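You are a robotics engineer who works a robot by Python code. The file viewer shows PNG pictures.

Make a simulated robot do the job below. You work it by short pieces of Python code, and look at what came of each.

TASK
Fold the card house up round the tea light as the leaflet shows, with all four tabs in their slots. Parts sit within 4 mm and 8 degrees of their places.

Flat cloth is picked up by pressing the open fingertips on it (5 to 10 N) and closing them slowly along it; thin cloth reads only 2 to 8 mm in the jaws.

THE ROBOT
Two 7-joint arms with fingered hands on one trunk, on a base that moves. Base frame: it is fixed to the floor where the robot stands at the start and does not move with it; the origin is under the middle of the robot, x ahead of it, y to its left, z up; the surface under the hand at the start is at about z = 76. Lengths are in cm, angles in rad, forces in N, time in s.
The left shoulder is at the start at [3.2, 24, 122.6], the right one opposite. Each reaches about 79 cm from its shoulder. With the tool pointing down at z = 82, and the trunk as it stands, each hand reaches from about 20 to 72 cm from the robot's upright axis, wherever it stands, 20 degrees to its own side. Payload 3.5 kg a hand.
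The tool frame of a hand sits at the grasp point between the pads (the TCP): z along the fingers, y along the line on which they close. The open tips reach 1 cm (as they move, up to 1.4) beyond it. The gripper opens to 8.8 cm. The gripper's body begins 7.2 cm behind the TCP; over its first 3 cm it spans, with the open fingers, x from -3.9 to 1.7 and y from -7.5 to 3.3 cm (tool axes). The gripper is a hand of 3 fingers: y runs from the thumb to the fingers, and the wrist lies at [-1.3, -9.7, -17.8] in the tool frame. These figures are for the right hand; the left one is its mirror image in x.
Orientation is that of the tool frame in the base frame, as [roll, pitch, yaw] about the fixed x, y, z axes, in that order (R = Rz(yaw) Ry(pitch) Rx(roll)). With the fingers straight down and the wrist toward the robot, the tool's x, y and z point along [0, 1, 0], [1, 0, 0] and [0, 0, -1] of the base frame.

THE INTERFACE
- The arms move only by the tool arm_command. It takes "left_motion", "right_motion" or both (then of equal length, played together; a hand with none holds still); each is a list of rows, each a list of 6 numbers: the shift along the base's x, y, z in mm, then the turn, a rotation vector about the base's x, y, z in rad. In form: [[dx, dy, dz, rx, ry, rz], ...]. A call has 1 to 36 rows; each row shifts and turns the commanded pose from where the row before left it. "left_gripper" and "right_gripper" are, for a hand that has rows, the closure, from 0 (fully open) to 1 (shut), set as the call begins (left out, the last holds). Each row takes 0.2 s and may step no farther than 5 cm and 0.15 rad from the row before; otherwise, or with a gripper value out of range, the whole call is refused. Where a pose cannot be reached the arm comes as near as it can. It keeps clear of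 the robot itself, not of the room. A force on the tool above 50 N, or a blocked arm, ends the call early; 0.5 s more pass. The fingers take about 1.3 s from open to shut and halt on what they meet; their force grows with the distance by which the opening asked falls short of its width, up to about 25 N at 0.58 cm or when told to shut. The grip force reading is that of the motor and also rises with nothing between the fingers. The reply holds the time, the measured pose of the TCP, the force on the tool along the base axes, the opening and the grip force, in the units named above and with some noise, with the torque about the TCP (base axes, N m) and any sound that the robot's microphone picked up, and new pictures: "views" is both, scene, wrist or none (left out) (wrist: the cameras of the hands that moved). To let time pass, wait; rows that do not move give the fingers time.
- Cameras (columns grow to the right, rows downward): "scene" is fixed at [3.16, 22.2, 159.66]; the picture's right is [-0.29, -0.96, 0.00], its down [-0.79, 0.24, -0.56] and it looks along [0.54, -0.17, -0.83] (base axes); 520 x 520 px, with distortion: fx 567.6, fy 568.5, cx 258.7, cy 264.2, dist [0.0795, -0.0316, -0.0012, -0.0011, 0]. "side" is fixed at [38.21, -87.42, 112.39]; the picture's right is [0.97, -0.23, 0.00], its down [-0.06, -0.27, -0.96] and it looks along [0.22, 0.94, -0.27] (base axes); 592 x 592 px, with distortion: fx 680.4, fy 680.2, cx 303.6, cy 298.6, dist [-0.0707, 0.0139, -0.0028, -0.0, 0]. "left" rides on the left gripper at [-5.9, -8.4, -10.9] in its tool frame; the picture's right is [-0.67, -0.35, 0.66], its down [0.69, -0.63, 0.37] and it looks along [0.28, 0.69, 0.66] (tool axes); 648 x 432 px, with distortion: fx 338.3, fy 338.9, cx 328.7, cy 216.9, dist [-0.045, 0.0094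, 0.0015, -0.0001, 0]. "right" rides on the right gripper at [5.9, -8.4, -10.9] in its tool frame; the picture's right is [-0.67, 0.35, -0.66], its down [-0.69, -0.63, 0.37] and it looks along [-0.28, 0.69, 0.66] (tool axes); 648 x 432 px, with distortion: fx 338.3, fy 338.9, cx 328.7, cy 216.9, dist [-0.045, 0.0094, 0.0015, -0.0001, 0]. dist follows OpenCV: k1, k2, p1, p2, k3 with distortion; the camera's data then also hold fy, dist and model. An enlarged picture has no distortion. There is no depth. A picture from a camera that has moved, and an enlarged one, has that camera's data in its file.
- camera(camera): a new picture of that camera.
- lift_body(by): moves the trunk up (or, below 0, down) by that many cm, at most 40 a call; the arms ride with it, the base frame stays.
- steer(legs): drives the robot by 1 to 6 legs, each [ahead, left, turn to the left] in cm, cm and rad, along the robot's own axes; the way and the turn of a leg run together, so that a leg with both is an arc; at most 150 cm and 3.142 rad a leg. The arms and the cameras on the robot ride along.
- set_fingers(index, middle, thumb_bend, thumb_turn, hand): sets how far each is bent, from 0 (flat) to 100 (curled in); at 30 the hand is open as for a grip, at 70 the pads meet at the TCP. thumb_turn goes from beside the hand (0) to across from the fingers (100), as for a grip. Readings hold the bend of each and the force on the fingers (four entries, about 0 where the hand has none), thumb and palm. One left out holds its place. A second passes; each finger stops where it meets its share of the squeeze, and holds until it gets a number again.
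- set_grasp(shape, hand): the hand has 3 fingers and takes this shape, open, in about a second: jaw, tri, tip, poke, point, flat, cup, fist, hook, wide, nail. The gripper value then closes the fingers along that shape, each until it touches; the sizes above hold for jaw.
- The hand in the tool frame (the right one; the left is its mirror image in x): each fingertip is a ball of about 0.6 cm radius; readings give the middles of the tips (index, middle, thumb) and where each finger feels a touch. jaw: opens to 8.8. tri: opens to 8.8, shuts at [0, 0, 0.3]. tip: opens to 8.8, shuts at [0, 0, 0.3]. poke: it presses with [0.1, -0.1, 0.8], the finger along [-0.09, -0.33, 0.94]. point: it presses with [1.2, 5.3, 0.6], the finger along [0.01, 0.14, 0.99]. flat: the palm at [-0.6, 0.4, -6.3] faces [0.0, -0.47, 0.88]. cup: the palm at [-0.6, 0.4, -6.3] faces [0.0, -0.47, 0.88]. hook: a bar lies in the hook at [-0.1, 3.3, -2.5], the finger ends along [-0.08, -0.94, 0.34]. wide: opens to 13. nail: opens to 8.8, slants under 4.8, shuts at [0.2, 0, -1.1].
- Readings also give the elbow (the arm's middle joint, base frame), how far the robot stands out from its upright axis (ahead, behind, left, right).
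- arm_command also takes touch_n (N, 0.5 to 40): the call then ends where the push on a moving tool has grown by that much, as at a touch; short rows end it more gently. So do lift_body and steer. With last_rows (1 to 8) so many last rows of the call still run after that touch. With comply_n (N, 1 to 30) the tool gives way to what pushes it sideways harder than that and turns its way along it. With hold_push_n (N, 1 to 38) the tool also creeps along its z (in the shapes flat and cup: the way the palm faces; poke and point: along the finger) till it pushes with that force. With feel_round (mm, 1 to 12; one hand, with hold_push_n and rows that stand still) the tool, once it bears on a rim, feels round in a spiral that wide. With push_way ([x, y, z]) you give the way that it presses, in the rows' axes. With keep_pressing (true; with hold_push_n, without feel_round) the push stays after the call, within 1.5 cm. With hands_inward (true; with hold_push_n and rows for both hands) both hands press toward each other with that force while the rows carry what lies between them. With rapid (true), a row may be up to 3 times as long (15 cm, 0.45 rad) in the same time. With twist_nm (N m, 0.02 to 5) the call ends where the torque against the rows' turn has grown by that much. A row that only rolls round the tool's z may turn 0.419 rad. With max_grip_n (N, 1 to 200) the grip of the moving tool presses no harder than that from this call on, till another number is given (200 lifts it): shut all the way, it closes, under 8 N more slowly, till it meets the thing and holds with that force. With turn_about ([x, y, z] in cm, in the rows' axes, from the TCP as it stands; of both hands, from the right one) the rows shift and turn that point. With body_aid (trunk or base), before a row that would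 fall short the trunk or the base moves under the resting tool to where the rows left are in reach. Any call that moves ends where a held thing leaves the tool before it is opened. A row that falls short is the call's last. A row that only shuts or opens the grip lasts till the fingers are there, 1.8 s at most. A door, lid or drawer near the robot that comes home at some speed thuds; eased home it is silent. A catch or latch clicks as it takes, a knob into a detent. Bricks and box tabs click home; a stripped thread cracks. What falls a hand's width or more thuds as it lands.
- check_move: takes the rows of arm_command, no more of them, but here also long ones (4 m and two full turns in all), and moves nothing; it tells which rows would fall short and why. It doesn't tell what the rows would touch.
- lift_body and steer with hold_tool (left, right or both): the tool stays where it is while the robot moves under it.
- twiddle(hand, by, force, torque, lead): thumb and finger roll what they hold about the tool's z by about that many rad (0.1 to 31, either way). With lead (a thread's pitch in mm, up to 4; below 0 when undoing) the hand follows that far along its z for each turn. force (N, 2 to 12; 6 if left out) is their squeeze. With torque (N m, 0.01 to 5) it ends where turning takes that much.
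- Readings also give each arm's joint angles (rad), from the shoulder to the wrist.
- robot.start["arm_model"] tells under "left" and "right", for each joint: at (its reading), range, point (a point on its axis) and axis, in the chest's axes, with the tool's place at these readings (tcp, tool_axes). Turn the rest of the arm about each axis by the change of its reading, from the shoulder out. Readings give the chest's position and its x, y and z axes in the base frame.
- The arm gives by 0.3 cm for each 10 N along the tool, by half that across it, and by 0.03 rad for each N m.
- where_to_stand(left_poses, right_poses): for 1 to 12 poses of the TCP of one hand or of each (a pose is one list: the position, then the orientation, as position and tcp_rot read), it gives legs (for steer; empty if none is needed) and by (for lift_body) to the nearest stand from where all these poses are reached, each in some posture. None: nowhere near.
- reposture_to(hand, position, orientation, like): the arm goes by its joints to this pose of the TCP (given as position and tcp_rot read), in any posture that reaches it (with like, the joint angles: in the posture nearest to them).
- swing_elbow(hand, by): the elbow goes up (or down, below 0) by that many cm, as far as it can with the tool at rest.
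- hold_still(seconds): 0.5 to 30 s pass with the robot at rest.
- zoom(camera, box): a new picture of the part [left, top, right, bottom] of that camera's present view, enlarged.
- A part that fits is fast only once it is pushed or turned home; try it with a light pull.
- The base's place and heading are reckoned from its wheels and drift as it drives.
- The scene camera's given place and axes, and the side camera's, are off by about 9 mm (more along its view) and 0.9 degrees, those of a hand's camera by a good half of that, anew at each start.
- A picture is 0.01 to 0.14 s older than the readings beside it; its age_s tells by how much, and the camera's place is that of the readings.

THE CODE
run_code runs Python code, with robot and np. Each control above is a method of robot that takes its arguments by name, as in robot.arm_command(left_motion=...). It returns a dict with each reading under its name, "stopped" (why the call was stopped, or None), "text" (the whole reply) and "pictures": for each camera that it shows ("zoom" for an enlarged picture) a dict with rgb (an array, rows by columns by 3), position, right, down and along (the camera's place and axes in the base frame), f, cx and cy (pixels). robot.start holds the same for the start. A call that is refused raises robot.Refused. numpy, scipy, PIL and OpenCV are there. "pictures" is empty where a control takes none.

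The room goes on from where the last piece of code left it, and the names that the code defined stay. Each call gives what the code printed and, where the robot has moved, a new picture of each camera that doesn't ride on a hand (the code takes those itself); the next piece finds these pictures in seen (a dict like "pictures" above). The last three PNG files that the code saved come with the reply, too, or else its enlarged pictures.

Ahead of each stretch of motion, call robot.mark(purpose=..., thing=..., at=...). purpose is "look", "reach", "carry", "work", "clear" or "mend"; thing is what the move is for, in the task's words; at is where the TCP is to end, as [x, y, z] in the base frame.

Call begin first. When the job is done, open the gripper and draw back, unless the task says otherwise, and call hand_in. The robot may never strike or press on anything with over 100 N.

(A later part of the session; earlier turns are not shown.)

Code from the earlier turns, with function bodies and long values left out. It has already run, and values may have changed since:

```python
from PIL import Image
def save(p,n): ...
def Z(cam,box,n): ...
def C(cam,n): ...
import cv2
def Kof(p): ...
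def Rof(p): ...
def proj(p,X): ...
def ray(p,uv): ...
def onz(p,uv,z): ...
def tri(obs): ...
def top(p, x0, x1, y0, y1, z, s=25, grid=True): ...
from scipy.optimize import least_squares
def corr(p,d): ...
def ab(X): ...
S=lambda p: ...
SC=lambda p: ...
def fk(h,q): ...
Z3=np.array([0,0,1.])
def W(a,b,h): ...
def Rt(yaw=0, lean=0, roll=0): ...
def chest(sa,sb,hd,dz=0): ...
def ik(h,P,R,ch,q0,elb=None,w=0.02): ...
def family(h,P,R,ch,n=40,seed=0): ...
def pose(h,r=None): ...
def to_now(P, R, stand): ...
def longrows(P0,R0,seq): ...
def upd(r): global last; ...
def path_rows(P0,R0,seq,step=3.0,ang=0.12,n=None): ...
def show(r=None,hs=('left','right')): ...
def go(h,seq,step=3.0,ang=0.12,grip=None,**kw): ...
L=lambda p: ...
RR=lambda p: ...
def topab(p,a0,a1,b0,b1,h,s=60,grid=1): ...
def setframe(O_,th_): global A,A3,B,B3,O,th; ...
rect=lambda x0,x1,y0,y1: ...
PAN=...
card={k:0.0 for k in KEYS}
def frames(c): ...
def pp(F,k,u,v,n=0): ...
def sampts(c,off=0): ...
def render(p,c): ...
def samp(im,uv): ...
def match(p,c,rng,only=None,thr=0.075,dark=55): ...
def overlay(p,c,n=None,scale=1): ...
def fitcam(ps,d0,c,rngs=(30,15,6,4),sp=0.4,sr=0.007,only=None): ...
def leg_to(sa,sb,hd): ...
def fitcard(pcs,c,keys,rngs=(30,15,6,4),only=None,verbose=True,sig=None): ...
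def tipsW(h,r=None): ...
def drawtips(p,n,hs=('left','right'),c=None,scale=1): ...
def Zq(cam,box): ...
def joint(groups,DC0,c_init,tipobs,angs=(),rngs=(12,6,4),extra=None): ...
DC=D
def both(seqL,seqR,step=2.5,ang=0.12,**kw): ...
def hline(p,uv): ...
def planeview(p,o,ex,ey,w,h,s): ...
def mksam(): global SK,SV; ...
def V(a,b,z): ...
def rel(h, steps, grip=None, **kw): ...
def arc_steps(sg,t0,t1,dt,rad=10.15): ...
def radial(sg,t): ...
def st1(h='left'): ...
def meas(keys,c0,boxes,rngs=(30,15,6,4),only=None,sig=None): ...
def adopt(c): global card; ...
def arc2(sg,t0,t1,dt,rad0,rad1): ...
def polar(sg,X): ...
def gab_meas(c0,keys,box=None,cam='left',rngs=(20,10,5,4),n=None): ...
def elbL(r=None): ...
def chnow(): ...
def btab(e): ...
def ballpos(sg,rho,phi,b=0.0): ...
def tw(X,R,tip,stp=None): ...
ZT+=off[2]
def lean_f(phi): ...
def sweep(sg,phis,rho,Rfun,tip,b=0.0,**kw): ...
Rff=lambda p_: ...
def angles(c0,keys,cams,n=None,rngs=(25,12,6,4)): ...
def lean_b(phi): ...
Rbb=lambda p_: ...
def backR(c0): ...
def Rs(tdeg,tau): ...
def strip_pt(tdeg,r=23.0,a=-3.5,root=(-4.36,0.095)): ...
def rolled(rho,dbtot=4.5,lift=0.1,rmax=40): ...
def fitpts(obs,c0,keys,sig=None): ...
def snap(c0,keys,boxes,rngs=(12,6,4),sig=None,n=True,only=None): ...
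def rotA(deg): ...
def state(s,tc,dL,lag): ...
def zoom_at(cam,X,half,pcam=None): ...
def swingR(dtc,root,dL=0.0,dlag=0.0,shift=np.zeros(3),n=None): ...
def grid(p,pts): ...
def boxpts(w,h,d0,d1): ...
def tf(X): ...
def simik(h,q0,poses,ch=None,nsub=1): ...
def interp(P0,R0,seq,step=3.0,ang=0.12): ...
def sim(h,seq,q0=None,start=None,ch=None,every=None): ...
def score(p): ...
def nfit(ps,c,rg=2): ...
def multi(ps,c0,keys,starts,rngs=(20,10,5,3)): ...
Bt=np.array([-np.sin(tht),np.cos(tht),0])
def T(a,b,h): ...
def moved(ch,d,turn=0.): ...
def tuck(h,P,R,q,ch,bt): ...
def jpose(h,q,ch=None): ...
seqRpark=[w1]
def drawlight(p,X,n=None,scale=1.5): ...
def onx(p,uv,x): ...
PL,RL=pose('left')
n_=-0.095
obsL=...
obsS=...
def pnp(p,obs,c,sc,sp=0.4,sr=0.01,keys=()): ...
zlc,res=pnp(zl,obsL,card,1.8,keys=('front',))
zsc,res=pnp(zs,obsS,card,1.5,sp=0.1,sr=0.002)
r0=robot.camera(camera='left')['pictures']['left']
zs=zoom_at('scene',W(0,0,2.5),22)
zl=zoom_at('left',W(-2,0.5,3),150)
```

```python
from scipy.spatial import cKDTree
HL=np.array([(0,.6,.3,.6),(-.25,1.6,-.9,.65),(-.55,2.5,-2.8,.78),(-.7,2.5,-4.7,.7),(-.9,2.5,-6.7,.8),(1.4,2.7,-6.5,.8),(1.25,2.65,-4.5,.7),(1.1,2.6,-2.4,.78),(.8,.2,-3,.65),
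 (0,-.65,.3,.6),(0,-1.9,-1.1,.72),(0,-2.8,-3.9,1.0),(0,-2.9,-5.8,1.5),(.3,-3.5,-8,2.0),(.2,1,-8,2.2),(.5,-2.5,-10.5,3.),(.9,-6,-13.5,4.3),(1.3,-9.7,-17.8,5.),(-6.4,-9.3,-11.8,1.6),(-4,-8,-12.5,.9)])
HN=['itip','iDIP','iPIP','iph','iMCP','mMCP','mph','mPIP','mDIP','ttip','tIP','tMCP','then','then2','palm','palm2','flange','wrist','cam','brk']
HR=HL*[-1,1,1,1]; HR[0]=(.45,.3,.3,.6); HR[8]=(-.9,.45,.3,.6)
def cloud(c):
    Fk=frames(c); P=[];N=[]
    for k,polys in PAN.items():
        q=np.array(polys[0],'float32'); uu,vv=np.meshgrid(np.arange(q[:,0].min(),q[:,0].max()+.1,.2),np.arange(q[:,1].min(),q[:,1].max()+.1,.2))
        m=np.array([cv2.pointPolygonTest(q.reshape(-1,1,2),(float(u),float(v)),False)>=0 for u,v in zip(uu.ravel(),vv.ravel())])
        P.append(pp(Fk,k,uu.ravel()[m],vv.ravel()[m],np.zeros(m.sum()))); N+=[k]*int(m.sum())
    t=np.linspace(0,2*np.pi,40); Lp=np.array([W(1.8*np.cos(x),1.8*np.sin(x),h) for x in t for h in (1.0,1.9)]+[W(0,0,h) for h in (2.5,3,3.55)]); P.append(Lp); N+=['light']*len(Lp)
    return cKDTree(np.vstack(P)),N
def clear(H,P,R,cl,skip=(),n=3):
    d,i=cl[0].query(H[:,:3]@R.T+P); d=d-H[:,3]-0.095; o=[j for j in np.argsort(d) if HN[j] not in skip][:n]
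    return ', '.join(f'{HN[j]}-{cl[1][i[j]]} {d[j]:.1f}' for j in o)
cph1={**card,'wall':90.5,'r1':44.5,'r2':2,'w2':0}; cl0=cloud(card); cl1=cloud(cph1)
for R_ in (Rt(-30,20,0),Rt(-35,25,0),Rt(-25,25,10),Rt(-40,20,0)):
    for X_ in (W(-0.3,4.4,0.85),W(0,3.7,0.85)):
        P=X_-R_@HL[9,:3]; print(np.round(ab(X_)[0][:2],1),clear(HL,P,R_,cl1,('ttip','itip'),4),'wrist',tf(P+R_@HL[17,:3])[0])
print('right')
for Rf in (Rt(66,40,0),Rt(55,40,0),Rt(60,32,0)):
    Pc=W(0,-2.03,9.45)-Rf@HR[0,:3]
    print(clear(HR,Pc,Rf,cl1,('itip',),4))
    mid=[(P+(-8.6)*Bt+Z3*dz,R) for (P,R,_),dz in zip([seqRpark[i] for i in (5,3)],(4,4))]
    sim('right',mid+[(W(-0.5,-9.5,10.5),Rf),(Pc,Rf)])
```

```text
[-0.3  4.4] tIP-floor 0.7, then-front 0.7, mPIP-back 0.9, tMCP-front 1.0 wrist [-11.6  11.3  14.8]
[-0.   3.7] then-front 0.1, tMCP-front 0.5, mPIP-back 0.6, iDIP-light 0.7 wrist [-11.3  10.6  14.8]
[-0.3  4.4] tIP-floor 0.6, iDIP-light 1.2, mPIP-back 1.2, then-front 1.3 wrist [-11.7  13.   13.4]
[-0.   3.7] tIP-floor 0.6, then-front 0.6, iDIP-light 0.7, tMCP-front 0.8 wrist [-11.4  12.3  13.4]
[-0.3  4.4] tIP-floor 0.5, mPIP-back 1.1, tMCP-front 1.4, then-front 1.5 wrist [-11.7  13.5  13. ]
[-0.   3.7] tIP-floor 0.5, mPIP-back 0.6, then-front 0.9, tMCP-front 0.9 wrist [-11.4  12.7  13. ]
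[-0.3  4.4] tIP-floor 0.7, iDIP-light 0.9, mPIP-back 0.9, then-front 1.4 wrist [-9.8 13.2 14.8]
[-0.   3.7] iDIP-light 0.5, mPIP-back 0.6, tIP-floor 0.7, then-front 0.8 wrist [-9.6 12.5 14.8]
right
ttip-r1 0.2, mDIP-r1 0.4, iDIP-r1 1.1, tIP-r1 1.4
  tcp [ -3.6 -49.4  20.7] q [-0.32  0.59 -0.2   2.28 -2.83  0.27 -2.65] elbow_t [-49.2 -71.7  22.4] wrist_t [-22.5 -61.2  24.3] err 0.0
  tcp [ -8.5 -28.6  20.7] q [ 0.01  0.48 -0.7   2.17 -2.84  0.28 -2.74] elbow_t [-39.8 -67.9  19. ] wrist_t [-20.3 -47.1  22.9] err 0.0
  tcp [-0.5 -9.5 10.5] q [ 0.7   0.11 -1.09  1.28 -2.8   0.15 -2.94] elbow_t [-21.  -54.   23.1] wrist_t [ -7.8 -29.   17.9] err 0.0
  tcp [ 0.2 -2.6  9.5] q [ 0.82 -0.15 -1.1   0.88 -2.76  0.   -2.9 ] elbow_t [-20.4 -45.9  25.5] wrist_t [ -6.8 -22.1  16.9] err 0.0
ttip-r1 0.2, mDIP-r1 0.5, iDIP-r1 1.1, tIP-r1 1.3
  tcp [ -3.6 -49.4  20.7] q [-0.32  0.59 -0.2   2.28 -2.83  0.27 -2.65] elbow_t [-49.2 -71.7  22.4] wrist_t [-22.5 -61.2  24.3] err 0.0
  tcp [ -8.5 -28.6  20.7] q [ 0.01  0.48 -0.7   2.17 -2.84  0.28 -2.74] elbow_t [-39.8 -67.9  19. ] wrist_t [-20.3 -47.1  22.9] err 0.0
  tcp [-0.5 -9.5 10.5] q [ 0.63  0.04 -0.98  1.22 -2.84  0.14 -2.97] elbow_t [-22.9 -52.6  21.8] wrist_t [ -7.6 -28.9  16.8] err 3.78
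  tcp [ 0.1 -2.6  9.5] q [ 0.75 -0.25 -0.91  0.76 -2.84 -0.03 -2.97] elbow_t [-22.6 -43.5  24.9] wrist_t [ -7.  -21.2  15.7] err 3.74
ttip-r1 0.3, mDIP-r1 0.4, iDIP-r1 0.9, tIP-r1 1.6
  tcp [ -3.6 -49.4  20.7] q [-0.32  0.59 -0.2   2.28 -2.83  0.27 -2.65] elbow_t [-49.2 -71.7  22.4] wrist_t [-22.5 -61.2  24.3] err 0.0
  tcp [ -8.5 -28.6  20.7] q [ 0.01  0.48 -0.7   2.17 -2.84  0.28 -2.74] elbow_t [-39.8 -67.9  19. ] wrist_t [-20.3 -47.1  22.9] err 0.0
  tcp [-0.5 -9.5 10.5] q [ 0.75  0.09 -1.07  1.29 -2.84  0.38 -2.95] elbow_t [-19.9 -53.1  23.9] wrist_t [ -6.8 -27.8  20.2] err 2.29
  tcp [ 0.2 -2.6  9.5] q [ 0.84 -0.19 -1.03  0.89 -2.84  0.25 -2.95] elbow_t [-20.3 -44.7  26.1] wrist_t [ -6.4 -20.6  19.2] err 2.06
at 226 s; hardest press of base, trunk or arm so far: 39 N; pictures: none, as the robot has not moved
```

```python
PL,RL=pose('left'); Rh=Rt(-33,23,0); Xh=W(-0.2,4.3,0.8)
HLo=HL.copy(); HLo[0,:3]=(0,2.7,.45); HLo[1,:3]=(-.25,3.3,-.9); HLo[2,:3]=(-.55,3.6,-2.9); HLo[9,:3]=(0,-2.8,.3); HLo[10,:3]=(0,-3.6,-1.3); HLo[11,:3]=(0,-3.7,-4.2); HLo[12,:3]=(0,-3.2,-6)
out=[(PL+V(0.1,0.2,1.9),RL),(PL+V(0.2,3.8,2.4),RL),(Xh-Rh@HL[9,:3]+V(0,0.9,1.6),Rh),(Xh-Rh@HL[9,:3],Rh)]
for P,R in interp(PL,RL,out,1.0,0.1): print(np.round(ab(P)[0]-[0,0,ZT],1),'open:',clear(HLo,P,R,cl0,n=2),'| shut:',clear(HL,P,R,cl0,n=2))
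qh=sim('left',out)
def ball(r2,w2,d):
    Fk=frames({**cph1,'dz':0.,'r2':r2,'w2':w2}); return pp(Fk,'w2',d,0.,-0.695)
for R2 in (Rt(0,10,22),Rt(-10,15,20)):
    print('R2')
    tipw=lambda X:(X-R2@HL[0,:3],R2)
    seq=[(W(-1.5,9,5),Rh),(W(-3,12.3,13),R2),(W(-2,12,21.5),R2),tipw(ball(2,0,4.8)+V(0,0,1.5))]
    for P,R in interp(*out[-1],seq,3.0,0.2): print('   ',np.round(ab(P)[0]-[0,0,ZT],1),clear(HL,P,R,cl1,n=2))
    sw=[(r2,w2,4.8) for r2,w2 in ((20,8),(45,10),(70,12),(90,14),(90,30),(90,45))]
    for s_ in sw: print('   ',s_,clear(HL,*tipw(ball(*s_)),cloud({**cph1,'dz':0,'r2':s_[0],'w2':s_[1]}),('itip',),3))
    sim('left',seq+[tipw(ball(*s_)) for s_ in sw],qh,out[-1])
```

```text
[0.3 0.3 2.7] open: mMCP-back 0.2, itip-light 0.3 | shut: itip-light -0.1, ttip-light 0.2
[0.3 0.4 3.6] open: mMCP-back 0.2, mph-back 0.3 | shut: itip-light -0.0, mMCP-back 0.2
[0.3 1.3 3.8] open: mMCP-back 0.1, mph-back 0.3 | shut: mMCP-back 0.1, mph-back 0.3
[0.4 2.2 3.9] open: mph-back 0.3, mPIP-back 0.3 | shut: mph-back 0.3, mPIP-back 0.3
[0.4 3.1 4. ] open: mph-back 0.2, mPIP-back 0.3 | shut: mph-back 0.2, mPIP-back 0.3
[0.4 4.  4.1] open: mPIP-back 0.3, mph-back 0.5 | shut: mPIP-back 0.3, mph-back 0.5
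[0.4 4.2 3.9] open: mPIP-back 0.3, mph-back 0.9 | shut: mPIP-back 0.3, mph-back 0.9
[0.3 4.3 3.7] open: mPIP-back 0.4, iDIP-back 0.9 | shut: mPIP-back 0.4, mph-back 1.2
[0.3 4.5 3.5] open: mPIP-back 0.5, iDIP-back 0.8 | shut: mPIP-back 0.5, mph-back 1.5
[0.3 4.6 3.3] open: mPIP-back 0.6, iDIP-back 0.8 | shut: mPIP-back 0.6, iPIP-back 1.8
[0.2 4.8 3.1] open: iDIP-back 0.8, itip-back 0.8 | shut: mPIP-back 0.8, ttip-floor 1.7
[0.2 4.9 2.9] open: itip-back 0.8, iDIP-back 0.8 | shut: mPIP-back 1.1, ttip-floor 1.5
[0.2 4.5 2.1] open: ttip-floor -0.0, itip-back 0.8 | shut: ttip-floor 0.7, mPIP-back 1.0
[0.2 4.  1.3] open: ttip-floor -0.4, tIP-floor 0.3 | shut: ttip-floor -0.1, itip-floor 0.4
  tcp [0.3 0.4 3.6] q [ 0.21  0.55 -0.02  1.48  1.6  -1.47 -0.66] elbow_t [-32.7   7.8  21.8] wrist_t [-4.   8.3 20.7] err 0.0
  tcp [0.4 4.  4.1] q [ 0.22  0.6   0.02  1.41  1.68 -1.51 -0.72] elbow_t [-32.3   9.1  22.8] wrist_t [-3.8 11.9 21.2] err 0.0
  tcp [0.2 4.9 2.9] q [ 0.02  0.39  0.26  1.48  1.65 -1.13 -0.9 ] elbow_t [-38.7   4.5  19.1] wrist_t [-11.5  13.1  15.5] err 0.0
  tcp [0.2 4.  1.3] q [ 0.03  0.36  0.25  1.44  1.63 -1.11 -0.96] elbow_t [-38.6   3.6  18.7] wrist_t [-11.6  12.2  13.9] err 0.0
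R2
    [-0.4  5.7  2.6] ttip-floor 1.2, itip-floor 1.6
    [-0.9  7.4  3.8] palm-w2 2.9, ttip-floor 3.0
    [-1.5  9.   5. ] palm-w2 3.1, palm2-w2 3.6
    [-1.9  9.8  7. ] palm-w2 2.5, palm2-w2 3.0
    [-2.2 10.6  9. ] palm-w2 2.2, iMCP-w2 2.5
    [-2.6 11.5 11. ] iMCP-w2 2.7, palm-w2 2.9
    [-3.  12.3 13. ] iph-w2 3.7, iPIP-w2 3.8
    [-2.7 12.2 15.8] iPIP-w2 2.9, iDIP-w2 3.1
    [-2.3 12.1 18.7] itip-w2 2.3, ttip-w2 2.4
    [-2.  12.  21.5] ttip-w2 2.9, itip-w2 3.1
    [-1.3  9.9 20.8] ttip-w2 1.0, itip-w2 1.2
    [-0.6  7.8 20.2] ttip-w2 0.9, itip-w2 1.0
    (20, 8, 4.8) ttip-w2 -0.2, tIP-w2 0.5, iDIP-w2 1.2
    (45, 10, 4.8) ttip-w2 -0.2, tIP-w2 0.8, iDIP-w2 1.3
    (70, 12, 4.8) ttip-w2 -0.2, tIP-w2 0.9, iDIP-w2 1.2
    (90, 14, 4.8) ttip-w2 -0.1, tIP-w2 0.8, iDIP-w2 0.8
    (90, 30, 4.8) ttip-w2 -0.1, iDIP-w2 0.5, tIP-w2 0.6
    (90, 45, 4.8) ttip-w2 0.0, iDIP-w2 0.2, tIP-w2 0.4
  tcp [-1.5  9.   5. ] q [-0.02  0.48  0.31  1.49  1.76 -1.21 -0.89] elbow_t [-39.8   7.   20.3] wrist_t [-13.1  17.2  17.6] err 0.0
  tcp [-3.  12.3 13. ] q [-0.1   0.69  0.32  1.74  1.59 -1.2   0.12] elbow_t [-42.   12.2  24. ] wrist_t [-14.2  18.7  27.1] err 0.0
  tcp [-2.  12.  21.5] q [-0.07  0.85  0.36  1.88  1.66 -1.3   0.38] elbow_t [-40.7  15.7  27.6] wrist_t [-13.2  18.3  35.6] err 0.0
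  tcp [-0.6  7.8 20.2] q [-0.02  0.8   0.26  1.94  1.51 -1.27  0.48] elbow_t [-39.6  14.4  26.1] wrist_t [-12.   14.1  34.2] err 0.0
  tcp [-0.6 10.2 15.3] q [-0.04  0.73  0.26  1.79  1.53 -1.2   0.26] elbow_t [-40.   12.9  24.6] wrist_t [-11.9  16.5  29.4] err 0.0
  tcp [-0.6 11.2 10.5] q [-0.03  0.65  0.25  1.65  1.53 -1.14  0.07] elbow_t [-39.9  11.2  23.1] wrist_t [-11.9  17.5  24.6] err 0.0
  tcp [-0.6 10.1  5.7] q [-0.02  0.56  0.23  1.55  1.48 -1.07 -0.07] elbow_t [-39.7   9.   21.5] wrist_t [-11.9  16.4  19.8] err 0.0
  tcp [-0.6  7.6  2.5] q [-0.01  0.49  0.19  1.51  1.42 -1.   -0.14] elbow_t [-39.7   6.9  20.2] wrist_t [-12.   13.9  16.6] err 0.0
  tcp [-0.6  6.5  1.8] q [-0.02  0.46  0.18  1.51  1.38 -0.99 -0.14] elbow_t [-39.8   6.2  19.8] wrist_t [-12.1  12.8  15.9] err 0.0
  tcp [-0.6  5.3  1.5] q [-0.02  0.44  0.16  1.53  1.34 -0.97 -0.12] elbow_t [-39.9   5.5  19.5] wrist_t [-12.1  11.6  15.5] err 0.0
R2
    [-0.4  5.7  2.6] ttip-floor 1.2, itip-floor 1.6
    [-0.9  7.4  3.8] palm-w2 2.9, ttip-floor 3.0
    [-1.5  9.   5. ] palm-w2 3.1, palm2-w2 3.6
    [-2.  10.1  7.7] palm-w2 2.3, iMCP-w2 2.8
    [-2.5 11.2 10.3] iMCP-w2 2.3, palm-w2 2.5
    [-3.  12.3 13. ] iph-w2 3.3, iPIP-w2 3.4
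    [-2.7 12.2 15.8] iPIP-w2 2.5, iDIP-w2 2.8
    [-2.3 12.1 18.7] itip-w2 2.2, iDIP-w2 2.4
    [-2.  12.  21.5] ttip-w2 3.0, itip-w2 3.0
    [-1.3  9.9 20.8] ttip-w2 1.0, itip-w2 1.3
    [-0.6  7.9 20.1] ttip-w2 0.6, tIP-w2 0.9
    (20, 8, 4.8) ttip-w2 -0.3, tIP-w2 0.2, iDIP-w2 1.3
    (45, 10, 4.8) ttip-w2 -0.3, tIP-w2 0.7, iDIP-w2 1.4
    (70, 12, 4.8) ttip-w2 -0.1, tIP-w2 1.0, iDIP-w2 1.1
    (90, 14, 4.8) ttip-w2 0.0, iDIP-w2 0.7, tIP-w2 1.0
    (90, 30, 4.8) ttip-w2 0.1, iDIP-w2 0.4, tIP-w2 1.0
    (90, 45, 4.8) iDIP-w2 0.0, iPIP-w2 0.2, ttip-floor 0.2
  tcp [-1.5  9.   5. ] q [-0.02  0.48  0.31  1.49  1.76 -1.21 -0.89] elbow_t [-39.8   7.   20.3] wrist_t [-13.1  17.2  17.6] err 0.0
  tcp [-3.  12.3 13. ] q [-0.08  0.7   0.33  1.66  1.77 -1.23 -0.16] elbow_t [-41.5  12.4  24.1] wrist_t [-13.9  20.4  26.2] err 0.0
  tcp [-2.  12.  21.5] q [-0.06  0.86  0.36  1.8   1.83 -1.28  0.1 ] elbow_t [-40.5  15.8  27.7] wrist_t [-12.9  20.   34.7] err 0.0
  tcp [-0.6  7.9 20.1] q [-0.02  0.8   0.27  1.87  1.68 -1.23  0.18] elbow_t [-39.5  14.5  26.2] wrist_t [-11.7  15.8  33.3] err 0.0
  tcp [-0.6 10.3 15.3] q [-0.02  0.73  0.28  1.71  1.71 -1.21 -0.04] elbow_t [-39.6  13.1  24.7] wrist_t [-11.6  18.3  28.5] err 0.0
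  tcp [-0.6 11.3 10.4] q [-0.    0.66  0.27  1.56  1.72 -1.18 -0.22] elbow_t [-39.2  11.4  23.2] wrist_t [-11.6  19.3  23.7] err 0.0
  tcp [-0.6 10.2  5.6] q [ 0.01  0.57  0.25  1.46  1.69 -1.13 -0.37] elbow_t [-38.8   9.1  21.6] wrist_t [-11.6  18.1  18.9] err 0.0
  tcp [-0.6  7.7  2.5] q [ 0.02  0.49  0.22  1.42  1.63 -1.08 -0.44] elbow_t [-38.7   7.   20.3] wrist_t [-11.7  15.7  15.7] err 0.0
  tcp [-0.6  6.6  1.8] q [ 0.01  0.46  0.21  1.42  1.6  -1.06 -0.45] elbow_t [-38.9   6.3  20. ] wrist_t [-11.8  14.6  15. ] err 0.0
  tcp [-0.6  5.4  1.4] q [ 0.01  0.44  0.2   1.44  1.57 -1.04 -0.43] elbow_t [-39.1   5.7  19.6] wrist_t [-11.8  13.3  14.6] err 0.0
at 226 s; hardest press of base, trunk or arm so far: 39 N; pictures: none, as the robot has not moved
```

```python
Rh=Rt(-30,24,0); Xh=W(-0.3,4.35,0.8)
out=[(PL+V(-0.1,0.2,2.1),RL),(PL+V(-0.1,3.8,2.4),RL),(Xh-Rh@HL[9,:3]+V(0,0.9,1.6),Rh),(Xh-Rh@HL[9,:3],Rh)]
qh=sim('left',out); print(clear(HL,*out[-1],cl1,('ttip','itip'),4))
MID=np.array([0,-0.03,0.3])
def tipw(X,R): return (X-R@MID,R)
for yaw,lean in ((0,5),(8,5)):
    print('yaw',yaw); R2=Rt(yaw,lean,0)
    seq=[(W(-0.5,6.2,2.8),Rt(-22,24,0)),(W(-2,10.8,6.5),Rt(0,22,0)),(W(-2,11.6,18.5),R2),(W(-1,9.8,20.0),R2),tipw(ball(2,0,4.8)+V(0,0,0.9),R2)]
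    for P,R in interp(*out[-1],seq,3.0,0.2): print('   ',np.round(ab(P)[0]-[0,0,ZT],1),clear(HL,P,R,cl1,n=2))
    sw=[((20,8,4.8),0),((45,10,4.8),2),((70,12,4.8),9),((90,14,4.8),18),((90,30,4.8),23),((90,45,4.6),23)]
    for s_,ro in sw: print('   ',s_,clear(HL,*tipw(ball(*s_),Rt(0 if ro>10 else yaw,lean,ro)),cloud({**cph1,'dz':0,'r2':s_[0],'w2':s_[1]}),(),4))
    sim('left',seq+[tipw(ball(*s_),Rt(0 if ro>10 else yaw,lean,ro)) for s_,ro in sw],qh,out[-1])
```

```text
tcp [0.1 0.4 3.8] q [ 0.2   0.56 -0.02  1.49  1.6  -1.47 -0.65] elbow_t [-32.9   7.9  21.8] wrist_t [-4.2  8.3 20.9] err 0.0
  tcp [0.1 4.  4.1] q [ 0.21  0.61  0.02  1.42  1.68 -1.51 -0.72] elbow_t [-32.6   9.2  22.7] wrist_t [-4.1 11.9 21.2] err 0.0
  tcp [0.1 5.  2.9] q [-0.    0.37  0.27  1.5   1.61 -1.09 -0.9 ] elbow_t [-39.5   3.9  18.8] wrist_t [-12.3  12.6  15.2] err 0.0
  tcp [0.1 4.1 1.3] q [ 0.    0.33  0.26  1.46  1.6  -1.06 -0.95] elbow_t [-39.3   2.9  18.4] wrist_t [-12.4  11.7  13.6] err 0.0
tIP-floor 0.5, then-front 0.9, tMCP-front 1.0, mPIP-back 1.1
yaw 0
    [-0.5  6.2  2.8] ttip-floor 1.6, itip-floor 1.9
    [-1.   7.7  4. ] palm2-w2 2.5, palm-w2 2.6
    [-1.5  9.3  5.3] palm2-w2 2.4, palm-w2 2.5
    [-2.  10.8  6.5] palm2-w2 2.3, palm-w2 2.5
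    [-2.  11.   8.9] palm-w2 0.7, palm2-w2 0.8
    [-2.  11.1 11.3] palm-w2 0.1, iMCP-w2 0.4
    [-2.  11.3 13.7] iph-w2 0.9, then-w2 1.1
    [-2.  11.4 16.1] iPIP-w2 1.2, tMCP-w2 1.6
    [-2.  11.6 18.5] iDIP-w2 1.8, itip-w2 2.0
    [-1.   9.8 20. ] ttip-w2 0.4, itip-w2 0.7
    [ 0.   7.6 19.7] ttip-w2 0.5, itip-w2 0.6
    (20, 8, 4.8) ttip-w2 -0.0, itip-w2 0.1, tIP-w2 1.1, iDIP-w2 1.3
    (45, 10, 4.8) ttip-w2 -0.1, itip-w2 0.1, tIP-w2 1.1, iDIP-w2 1.2
    (70, 12, 4.8) ttip-w2 -0.0, itip-w2 0.1, tIP-w2 1.0, iDIP-w2 1.0
    (90, 14, 4.8) ttip-w2 -0.0, itip-w2 0.0, iDIP-w2 0.8, tIP-w2 0.9
    (90, 30, 4.8) ttip-w2 -0.0, itip-w2 0.0, iDIP-w2 0.5, tIP-w2 0.7
    (90, 45, 4.6) ttip-w2 0.0, itip-w2 0.0, iDIP-w2 0.2, tIP-w2 0.4
  tcp [-0.5  6.2  2.8] q [-0.05  0.32  0.3   1.57  1.48 -0.98 -0.82] elbow_t [-41.1   2.6  18.3] wrist_t [-14.1  11.9  15.1] err 0.0
  tcp [-2.  10.8  6.5] q [-0.11  0.2   0.41  1.81  1.   -0.94 -0.33] elbow_t [-43.3  -0.4  17.5] wrist_t [-16.9  10.7  19.4] err 0.0
  tcp [-2.  11.6 18.5] q [ 0.09  0.46  0.43  2.04  1.18 -1.79  0.42] elbow_t [-36.5   6.7  20.4] wrist_t [-12.4  11.3  35.4] err 0.0
  tcp [-1.   9.8 20. ] q [ 0.14  0.47  0.39  2.07  1.18 -1.85  0.51] elbow_t [-35.    6.7  20.6] wrist_t [-11.5   9.5  36.9] err 0.0
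  tcp [ 0.   7.6 19.7] q [ 0.17  0.43  0.33  2.08  1.12 -1.86  0.55] elbow_t [-34.1   5.6  20.2] wrist_t [-10.5   7.3  36.6] err 0.0
  tcp [ 0.  10.1 15.5] q [ 0.11  0.41  0.36  1.96  1.05 -1.67  0.36] elbow_t [-35.8   5.2  19.7] wrist_t [-10.4   9.7  32.3] err 0.0
  tcp [ 0.  11.1 10.6] q [ 0.08  0.38  0.37  1.83  1.02 -1.49  0.19] elbow_t [-37.    4.3  19.2] wrist_t [-10.4  11.4  27.4] err 0.0
  tcp [ 0.  10.   5.8] q [ 0.07  0.34  0.37  1.67  1.08 -1.35  0.05] elbow_t [-37.3   3.3  18.7] wrist_t [-10.3  12.4  22.3] err 0.0
  tcp [0.  7.6 2.6] q [ 0.08  0.31  0.37  1.54  1.21 -1.29 -0.04] elbow_t [-37.    2.3  18.4] wrist_t [-10.2  12.7  18.2] err 0.0
  tcp [0.  6.5 1.9] q [ 0.09  0.3   0.38  1.48  1.29 -1.29 -0.07] elbow_t [-36.7   2.2  18.3] wrist_t [-10.1  13.   16.9] err 0.0
  tcp [0.  5.3 1.8] q [ 0.08  0.28  0.36  1.51  1.26 -1.28 -0.05] elbow_t [-37.    1.5  18.1] wrist_t [-10.2  11.8  16.7] err 0.0
yaw 8
    [-0.5  6.2  2.8] ttip-floor 1.6, itip-floor 1.9
    [-1.   7.7  4. ] palm2-w2 2.5, palm-w2 2.6
    [-1.5  9.3  5.3] palm2-w2 2.4, palm-w2 2.5
    [-2.  10.8  6.5] palm2-w2 2.3, palm-w2 2.5
    [-2.  11.   8.9] palm-w2 0.7, palm2-w2 0.8
    [-2.  11.1 11.3] palm-w2 0.0, iMCP-w2 0.5
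    [-2.  11.3 13.7] then-w2 0.8, iph-w2 1.0
    [-2.  11.4 16.1] tMCP-w2 1.3, iPIP-w2 1.5
    [-2.  11.6 18.5] tIP-w2 1.7, ttip-w2 1.9
    [-1.   9.8 20. ] ttip-w2 0.3, itip-w2 0.7
    [ 0.   7.6 19.7] itip-w2 0.6, ttip-w2 0.6
    (20, 8, 4.8) ttip-w2 -0.0, itip-w2 0.0, tIP-w2 1.1, iDIP-w2 1.2
    (45, 10, 4.8) ttip-w2 -0.1, itip-w2 0.1, tIP-w2 1.1, iDIP-w2 1.3
    (70, 12, 4.8) ttip-w2 -0.1, itip-w2 0.1, tIP-w2 0.8, iDIP-w2 1.1
    (90, 14, 4.8) ttip-w2 -0.0, itip-w2 0.0, iDIP-w2 0.8, tIP-w2 0.9
    (90, 30, 4.8) ttip-w2 -0.0, itip-w2 0.0, iDIP-w2 0.5, tIP-w2 0.7
    (90, 45, 4.6) ttip-w2 0.0, itip-w2 0.0, iDIP-w2 0.2, tIP-w2 0.4
  tcp [-0.5  6.2  2.8] q [-0.05  0.32  0.3   1.57  1.48 -0.98 -0.82] elbow_t [-41.1   2.6  18.3] wrist_t [-14.1  11.9  15.1] err 0.0
  tcp [-2.  10.8  6.5] q [-0.11  0.2   0.41  1.81  1.   -0.94 -0.33] elbow_t [-43.3  -0.4  17.5] wrist_t [-16.9  10.7  19.4] err 0.0
  tcp [-2.  11.6 18.5] q [ 0.13  0.35  0.46  2.08  1.04 -1.86  0.5 ] elbow_t [-35.4   3.7  19.1] wrist_t [-12.5   9.8  35.4] err 0.01
  tcp [-1.   9.8 20. ] q [ 0.18  0.34  0.42  2.11  1.04 -1.94  0.59] elbow_t [-33.8   3.3  19.3] wrist_t [-11.6   7.9  36.9] err 0.0
  tcp [ 0.   7.6 19.7] q [ 0.2   0.31  0.36  2.11  0.98 -1.94  0.62] elbow_t [-33.1   2.1  19. ] wrist_t [-10.7   5.7  36.6] err 0.0
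  tcp [ 0.  10.1 15.5] q [ 0.13  0.32  0.38  2.    0.91 -1.72  0.45] elbow_t [-35.2   2.6  18.7] wrist_t [-10.6   8.2  32.3] err 0.0
  tcp [ 0.  11.1 10.6] q [ 0.08  0.31  0.38  1.87  0.87 -1.5   0.31] elbow_t [-36.8   2.3  18.4] wrist_t [-10.6   9.8  27.4] err 0.0
  tcp [-0.  10.   5.8] q [ 0.06  0.28  0.38  1.73  0.93 -1.33  0.18] elbow_t [-37.7   1.5  18. ] wrist_t [-10.8  10.8  22.3] err 0.0
  tcp [0.  7.6 2.6] q [ 0.07  0.32  0.36  1.54  1.21 -1.28 -0.04] elbow_t [-37.1   2.6  18.4] wrist_t [-10.2  12.7  18.2] err 0.0
  tcp [0.  6.5 1.9] q [ 0.08  0.31  0.37  1.48  1.29 -1.28 -0.07] elbow_t [-36.8   2.4  18.4] wrist_t [-10.1  13.   16.9] err 0.0
  tcp [0.  5.3 1.8] q [ 0.08  0.29  0.35  1.51  1.26 -1.27 -0.05] elbow_t [-37.1   1.7  18.1] wrist_t [-10.2  11.8  16.7] err 0.0
at 226 s; hardest press of base, trunk or arm so far: 39 N; pictures: none, as the robot has not moved
```

```python
robot.mark(purpose='clear',thing='tea light',at=[float(v) for v in out[1][0]])
r=rel('left',[(0,0,0.05,1),(0,0,0,4),(-0.15,0.1,2.3,3),(0,3.7,0.25,3)],grip=0.5); show(hs=('left',)); print(elbL())
zs=zoom_at('scene',W(0,0,2.5),40); zl=zoom_at('left',W(-1,0.5,2),130); pl=corr(robot.camera(camera='left')['pictures']['left'],DC['left'])
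drawlight({**zs,'rgb':np.clip(overlay(zs,card)*1.6,0,255)},W(0,0,0.3),'b.png',1.5)
drawlight({**zl,'rgb':np.clip(overlay(zl,card)*1.6,0,255)},W(0,0,0.3),'a.png',1.6);
```

```text
t 230.1 stopped: None []
  left tcp [0.06 3.88 4.25] F(a,b,z) [ 0.2 -0.   0.7] open 4.37 ff [0.1, 0.0, 0.1, 0.0, 0.1, 0.0] elbow [-33.85  10.08  98.74] q [ 0.2   0.62  0.01  1.45  1.69 -1.5  -0.7 ]
    tips [[1.57, 1.65, 4.04], [0.31, 4.68, 8.21], [-1.52, 6.31, 3.74]] bend [50.0, 93.0, 50.0, 100.0]
9.4
at 230 s; hardest press of base, trunk or arm so far: 39 N; pictures: scene, side, b.png, a.png
```

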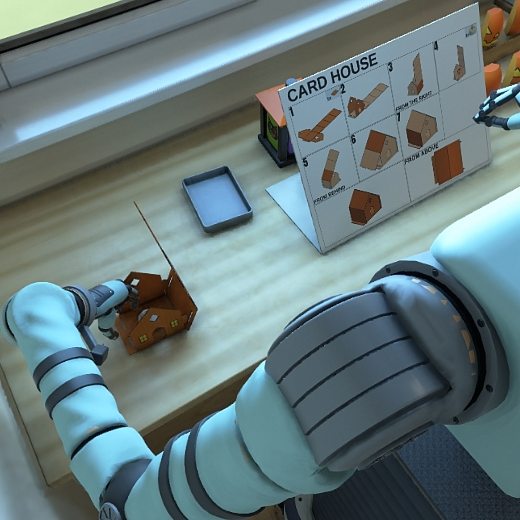

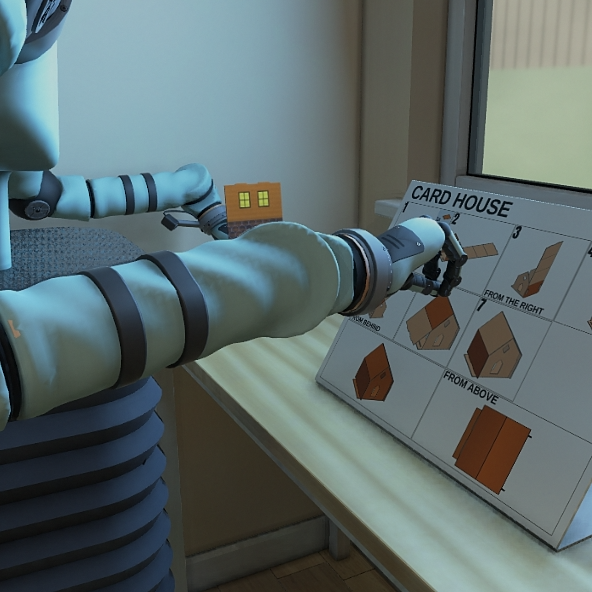

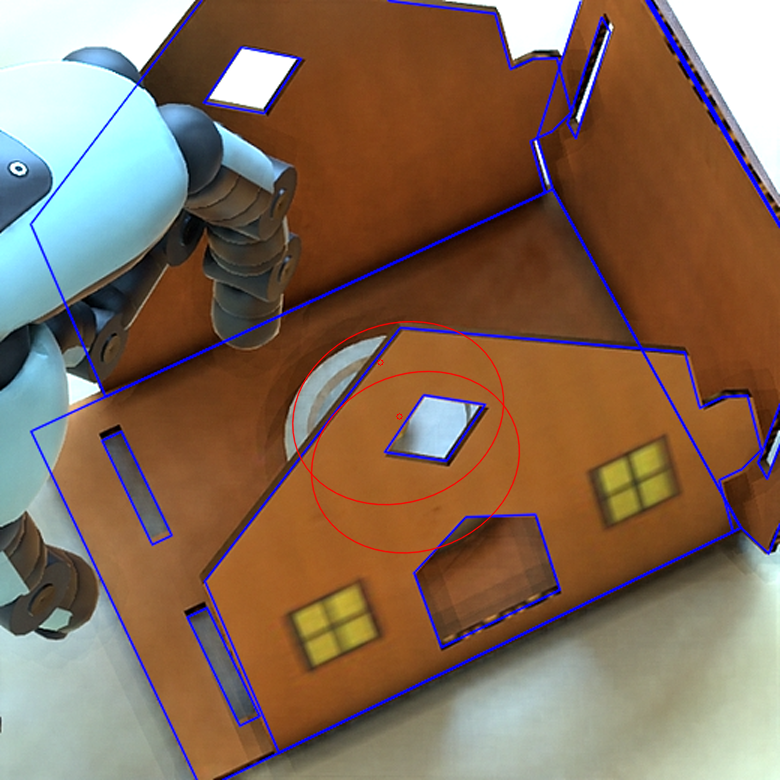

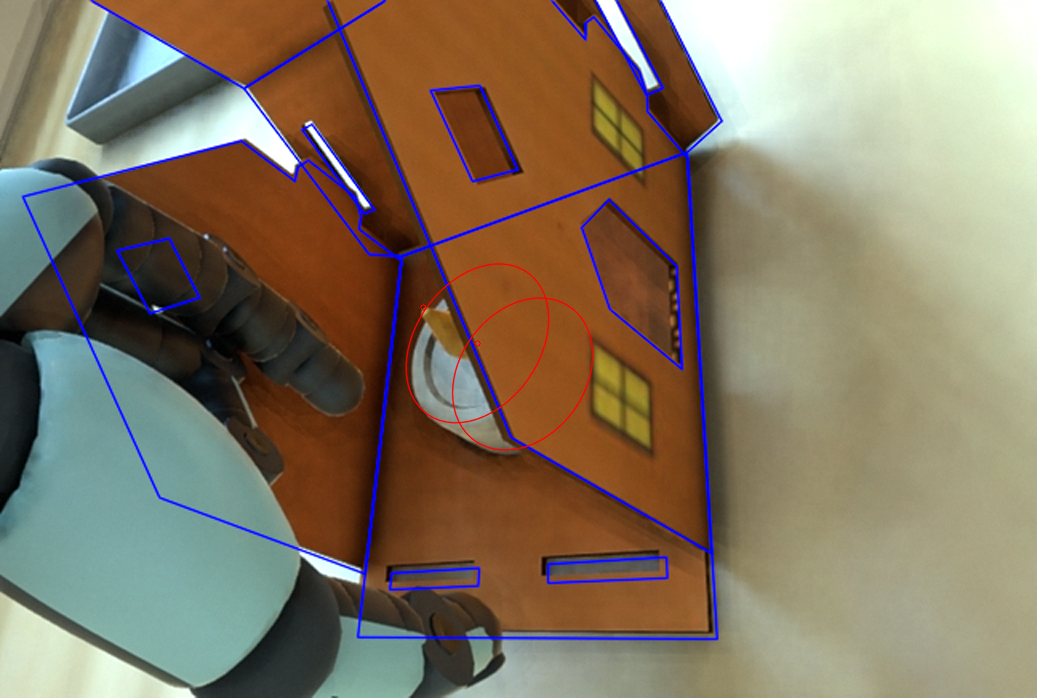

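```python
z1=zoom_at('left',W(0,0.8,1.0),50); z2=zoom_at('scene',W(0,0.3,1.2),20)
def up(p,n,sc=1.6,g=1.8): Image.fromarray(np.clip(cv2.resize(np.asarray(p['rgb']).astype('float32'),None,fx=sc,fy=sc,interpolation=cv2.INTER_CUBIC)*g,0,255).astype('uint8')).save(n)
up(z1,'a.png'); up(z2,'b.png',1.5); up(zl,'c.png',1.8,1.4)
```

```text
at 230 s; hardest press of base, trunk or arm so far: 39 N; pictures: a.png, b.png, c.png
```

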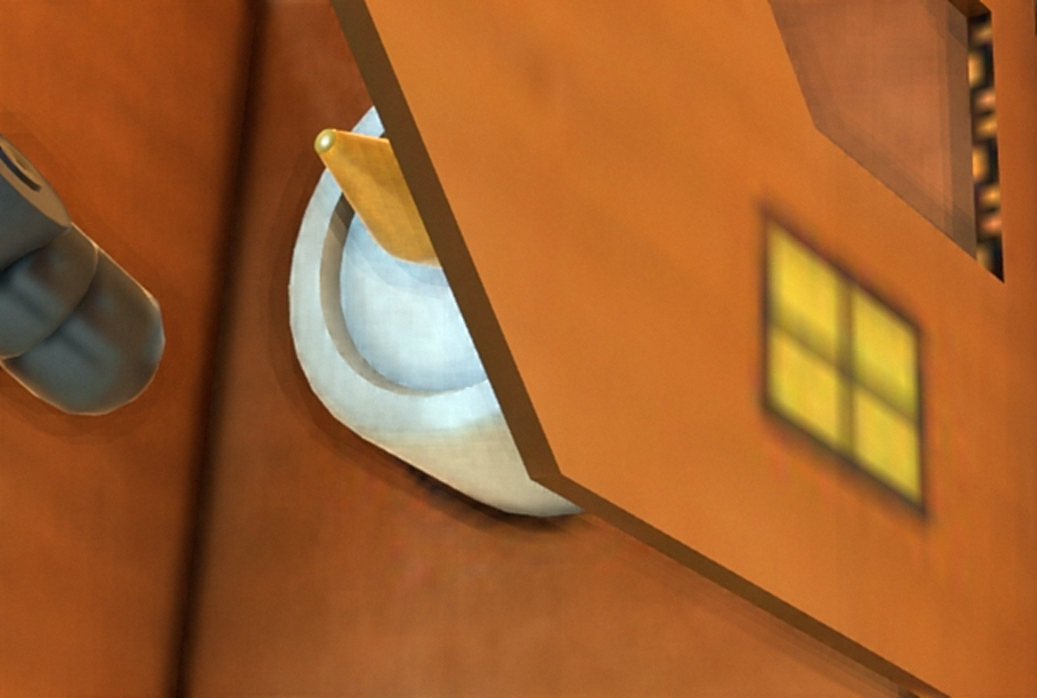

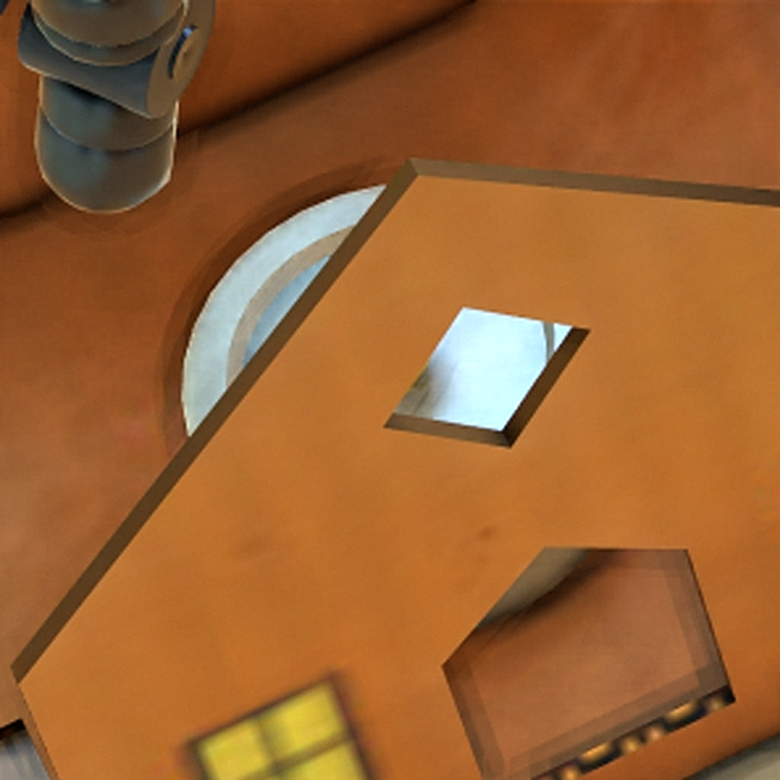

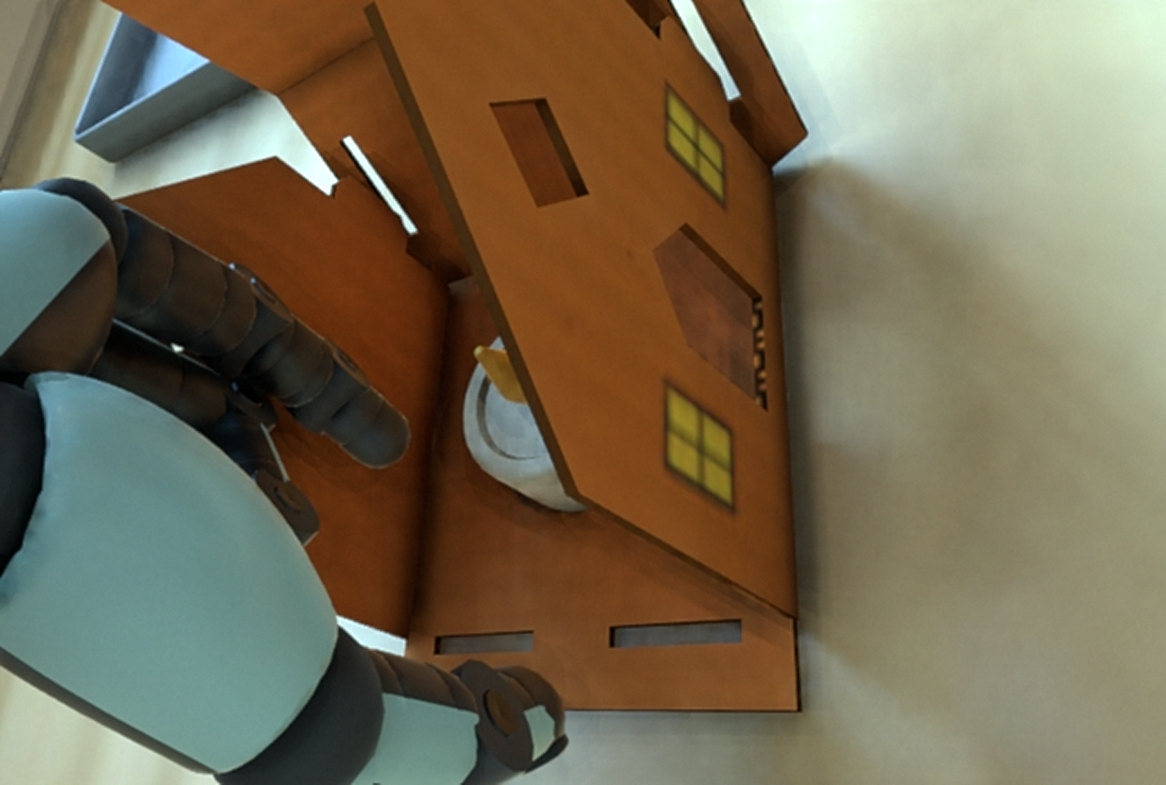

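```python
obsL=[('front',5.96,4.21,n_,(581,498)),('front',8.18,0,n_,(490,101)),('front',7.14,-.87,n_,(545,97)),('front',6.1,0,n_,(589,195)),('front',7.14,.87,n_,(536,207)),
 ('front',3.38,-1.09,n_,(686,223)),('front',3.38,1.09,n_,(685,340)),('front',.8,1.09,n_,(767,410)),('front',.8,-1.09,n_,(763,297)),('front',10.22,0,n_,(376,2)),
 ('floor',-3.98,5.6,.095,(797,709)),('floor',3.18,4.23,.095,(436,636)),('floor',.81,4.23,.095,(533,631)),('floor',.81,4.59,.095,(534,651)),('floor',3.18,4.59,.095,(433,655)),('floor',-.81,4.23,.095,(610,625)),('floor',-.81,4.59,.095,(609,648)),('floor',-3.18,4.59,.095,(742,642)),('floor',-3.18,4.23,.095,(741,619)),
 ('back',5.96,-4.21,.095,(277,157)),('wall',6.0,4.88,.095,(279,96)),('floor',3.88,-4.27,.095,(448,285))]
zlc,res=pnp(zl,obsL,card,1.8,keys=('front','back','wall')); print(np.round(res,1).tolist())
print('flame tip',ab(onz(zlc,np.array((479,352))/1.8,ZT+0.31+3.36)))
print('base edge',[np.round(np.hypot(*ab(onz(zlc,np.array(u)/1.8,ZT+0.36))[0][:2]),2) for u in ((568,511),(550,508),(583,510))], ab(onz(zlc,np.array((568,511))/1.8,ZT+0.36)))
for u in ((226,370),(553,335),(548,322),(240,305),(280,260),(345,229)):
    q=ab(onz(z2,np.array(u)/1.5,ZT+0.31+1.68))[0]; print('recess',np.round(q[:2],2),round(np.hypot(*q[:2]),2))
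pts=np.array([ab(onz(z2,np.array(u)/1.5,ZT+0.31+1.68))[0][:2] for u in ((226,370),(553,335),(551,322),(240,305),(280,260),(345,229))])
s_=least_squares(lambda x:np.hypot(*(pts-x[:2]).T)-x[2],[0,0,1.3]); print('circle',np.round(s_.x,2))
drawlight({**zlc,'rgb':np.clip(overlay(zlc,card)*1.5,0,255)},W(s_.x[0],s_.x[1],0.31),'a.png',1.8);
```

```text
rms 1.07 [-6.0000e-03 -2.2600e-01 -2.3800e-01  1.3000e-02 -1.0000e-03 -6.0000e-03
  9.0106e+01  9.2557e+01  6.4243e+01]
[[0.2, -3.1], [0.5, 2.3], [-0.2, 0.6], [-1.4, -1.7], [0.8, -0.2], [0.0, 0.1], [1.6, 3.6], [-0.3, 0.8], [-1.5, -0.6], [-0.6, -1.1], [-0.5, 0.3], [0.6, 0.4], [0.6, 0.1], [-0.6, -0.0], [1.3, 0.1], [0.2, 1.0], [0.5, -0.2], [-0.3, 0.1], [-0.2, 0.1], [-0.4, -0.8], [-1.1, -1.1], [1.2, -0.2]]
flame tip [[-0.15  0.19 79.48]]
base edge [np.float64(2.02), np.float64(1.98), np.float64(2.05)] [[ 0.13  2.02 76.17]]
recess [0.48 1.48] 1.56
recess [-0.6  -1.09] 1.24
recess [-0.46 -1.1 ] 1.19
recess [1.02 1.13] 1.52
recess [1.26 0.65] 1.42
recess [1.27 0.05] 1.27
circle [-0.1   0.23  1.4 ]
at 230 s; hardest press of base, trunk or arm so far: 39 N; pictures: a.png
```

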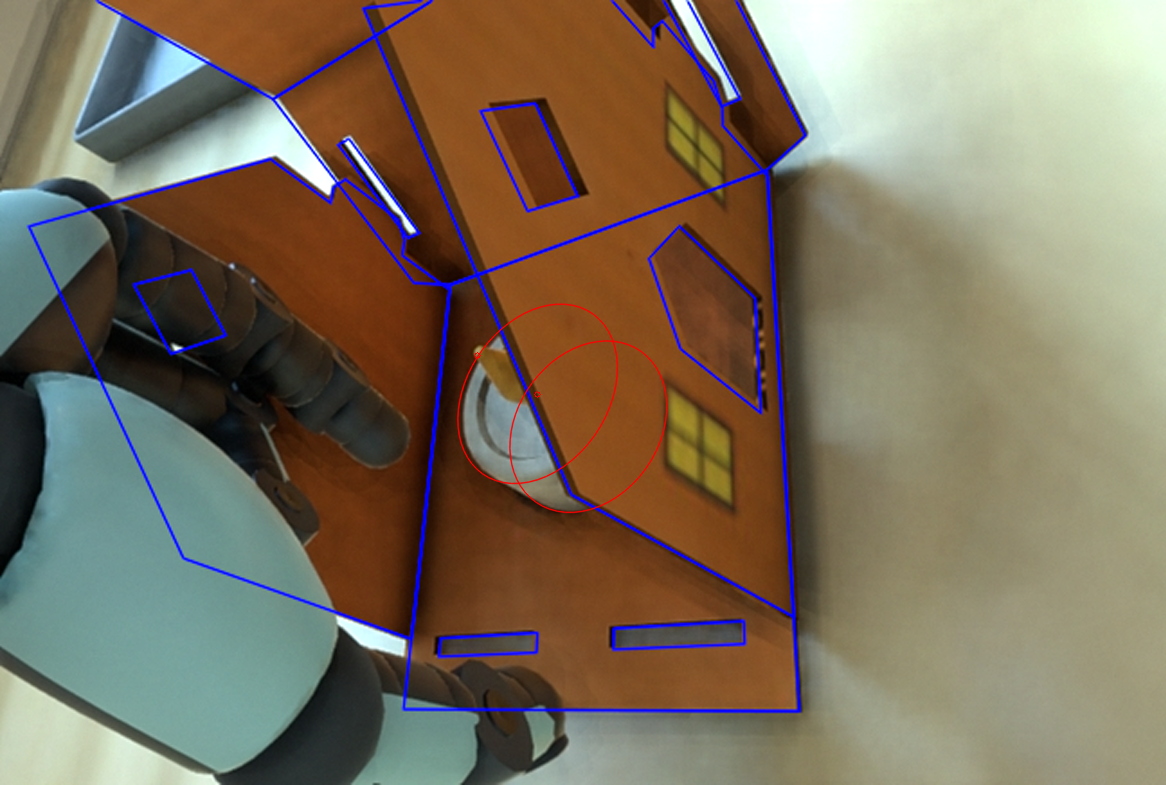

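```python
LC=np.array([-0.11,0.22]); PL,RL=pose('left')
for yaw,lean in ((-42,22),(-46,18),(-40,26),(-50,14)):
    Rn=Rt(yaw,lean,0)
    for ang in (5,15):
        dirn=np.array([-np.sin(np.radians(ang)),np.cos(np.radians(ang))]); c_=LC+2.2*dirn
        P=W(c_[0],c_[1],1.45)-Rn@HL[0,:3]
        print(yaw,lean,ang,clear(HL,P,Rn,cl0,(),5),'wrist',tf(P+Rn@HL[17,:3])[0])
```

```text
-42 22 5 ttip-floor 0.1, itip-light 0.1, iDIP-light 0.3, tMCP-front 0.3, then-front 0.4 wrist [-10.7  12.7  14.4]
-42 22 15 ttip-floor 0.1, itip-light 0.1, tMCP-front 0.3, iDIP-light 0.3, palm-front 0.4 wrist [-11.1  12.6  14.4]
-46 18 5 itip-light 0.1, ttip-floor 0.2, iDIP-light 0.3, then-front 0.4, tMCP-front 0.5 wrist [-9.2 12.7 15.5]
-46 18 15 itip-light 0.1, ttip-floor 0.2, iDIP-light 0.3, tMCP-front 0.4, then-front 0.4 wrist [-9.6 12.7 15.5]
-40 26 5 ttip-floor -0.0, itip-light 0.1, tMCP-front 0.3, iDIP-light 0.3, palm-front 0.4 wrist [-11.8  12.9  13.2]
-40 26 15 ttip-floor -0.0, itip-light 0.1, palm-front 0.2, tIP-front 0.3, tMCP-front 0.3 wrist [-12.1  12.8  13.2]
-50 14 5 itip-light 0.1, iDIP-light 0.2, ttip-floor 0.2, then-front 0.5, tMCP-front 0.7 wrist [-7.7 12.5 16.5]
-50 14 15 itip-light 0.1, iDIP-light 0.2, ttip-floor 0.2, then-front 0.3, tMCP-front 0.5 wrist [-8.1 12.5 16.5]
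at 230 s; hardest press of base, trunk or arm so far: 39 N; pictures: none, as the robot has not moved
```

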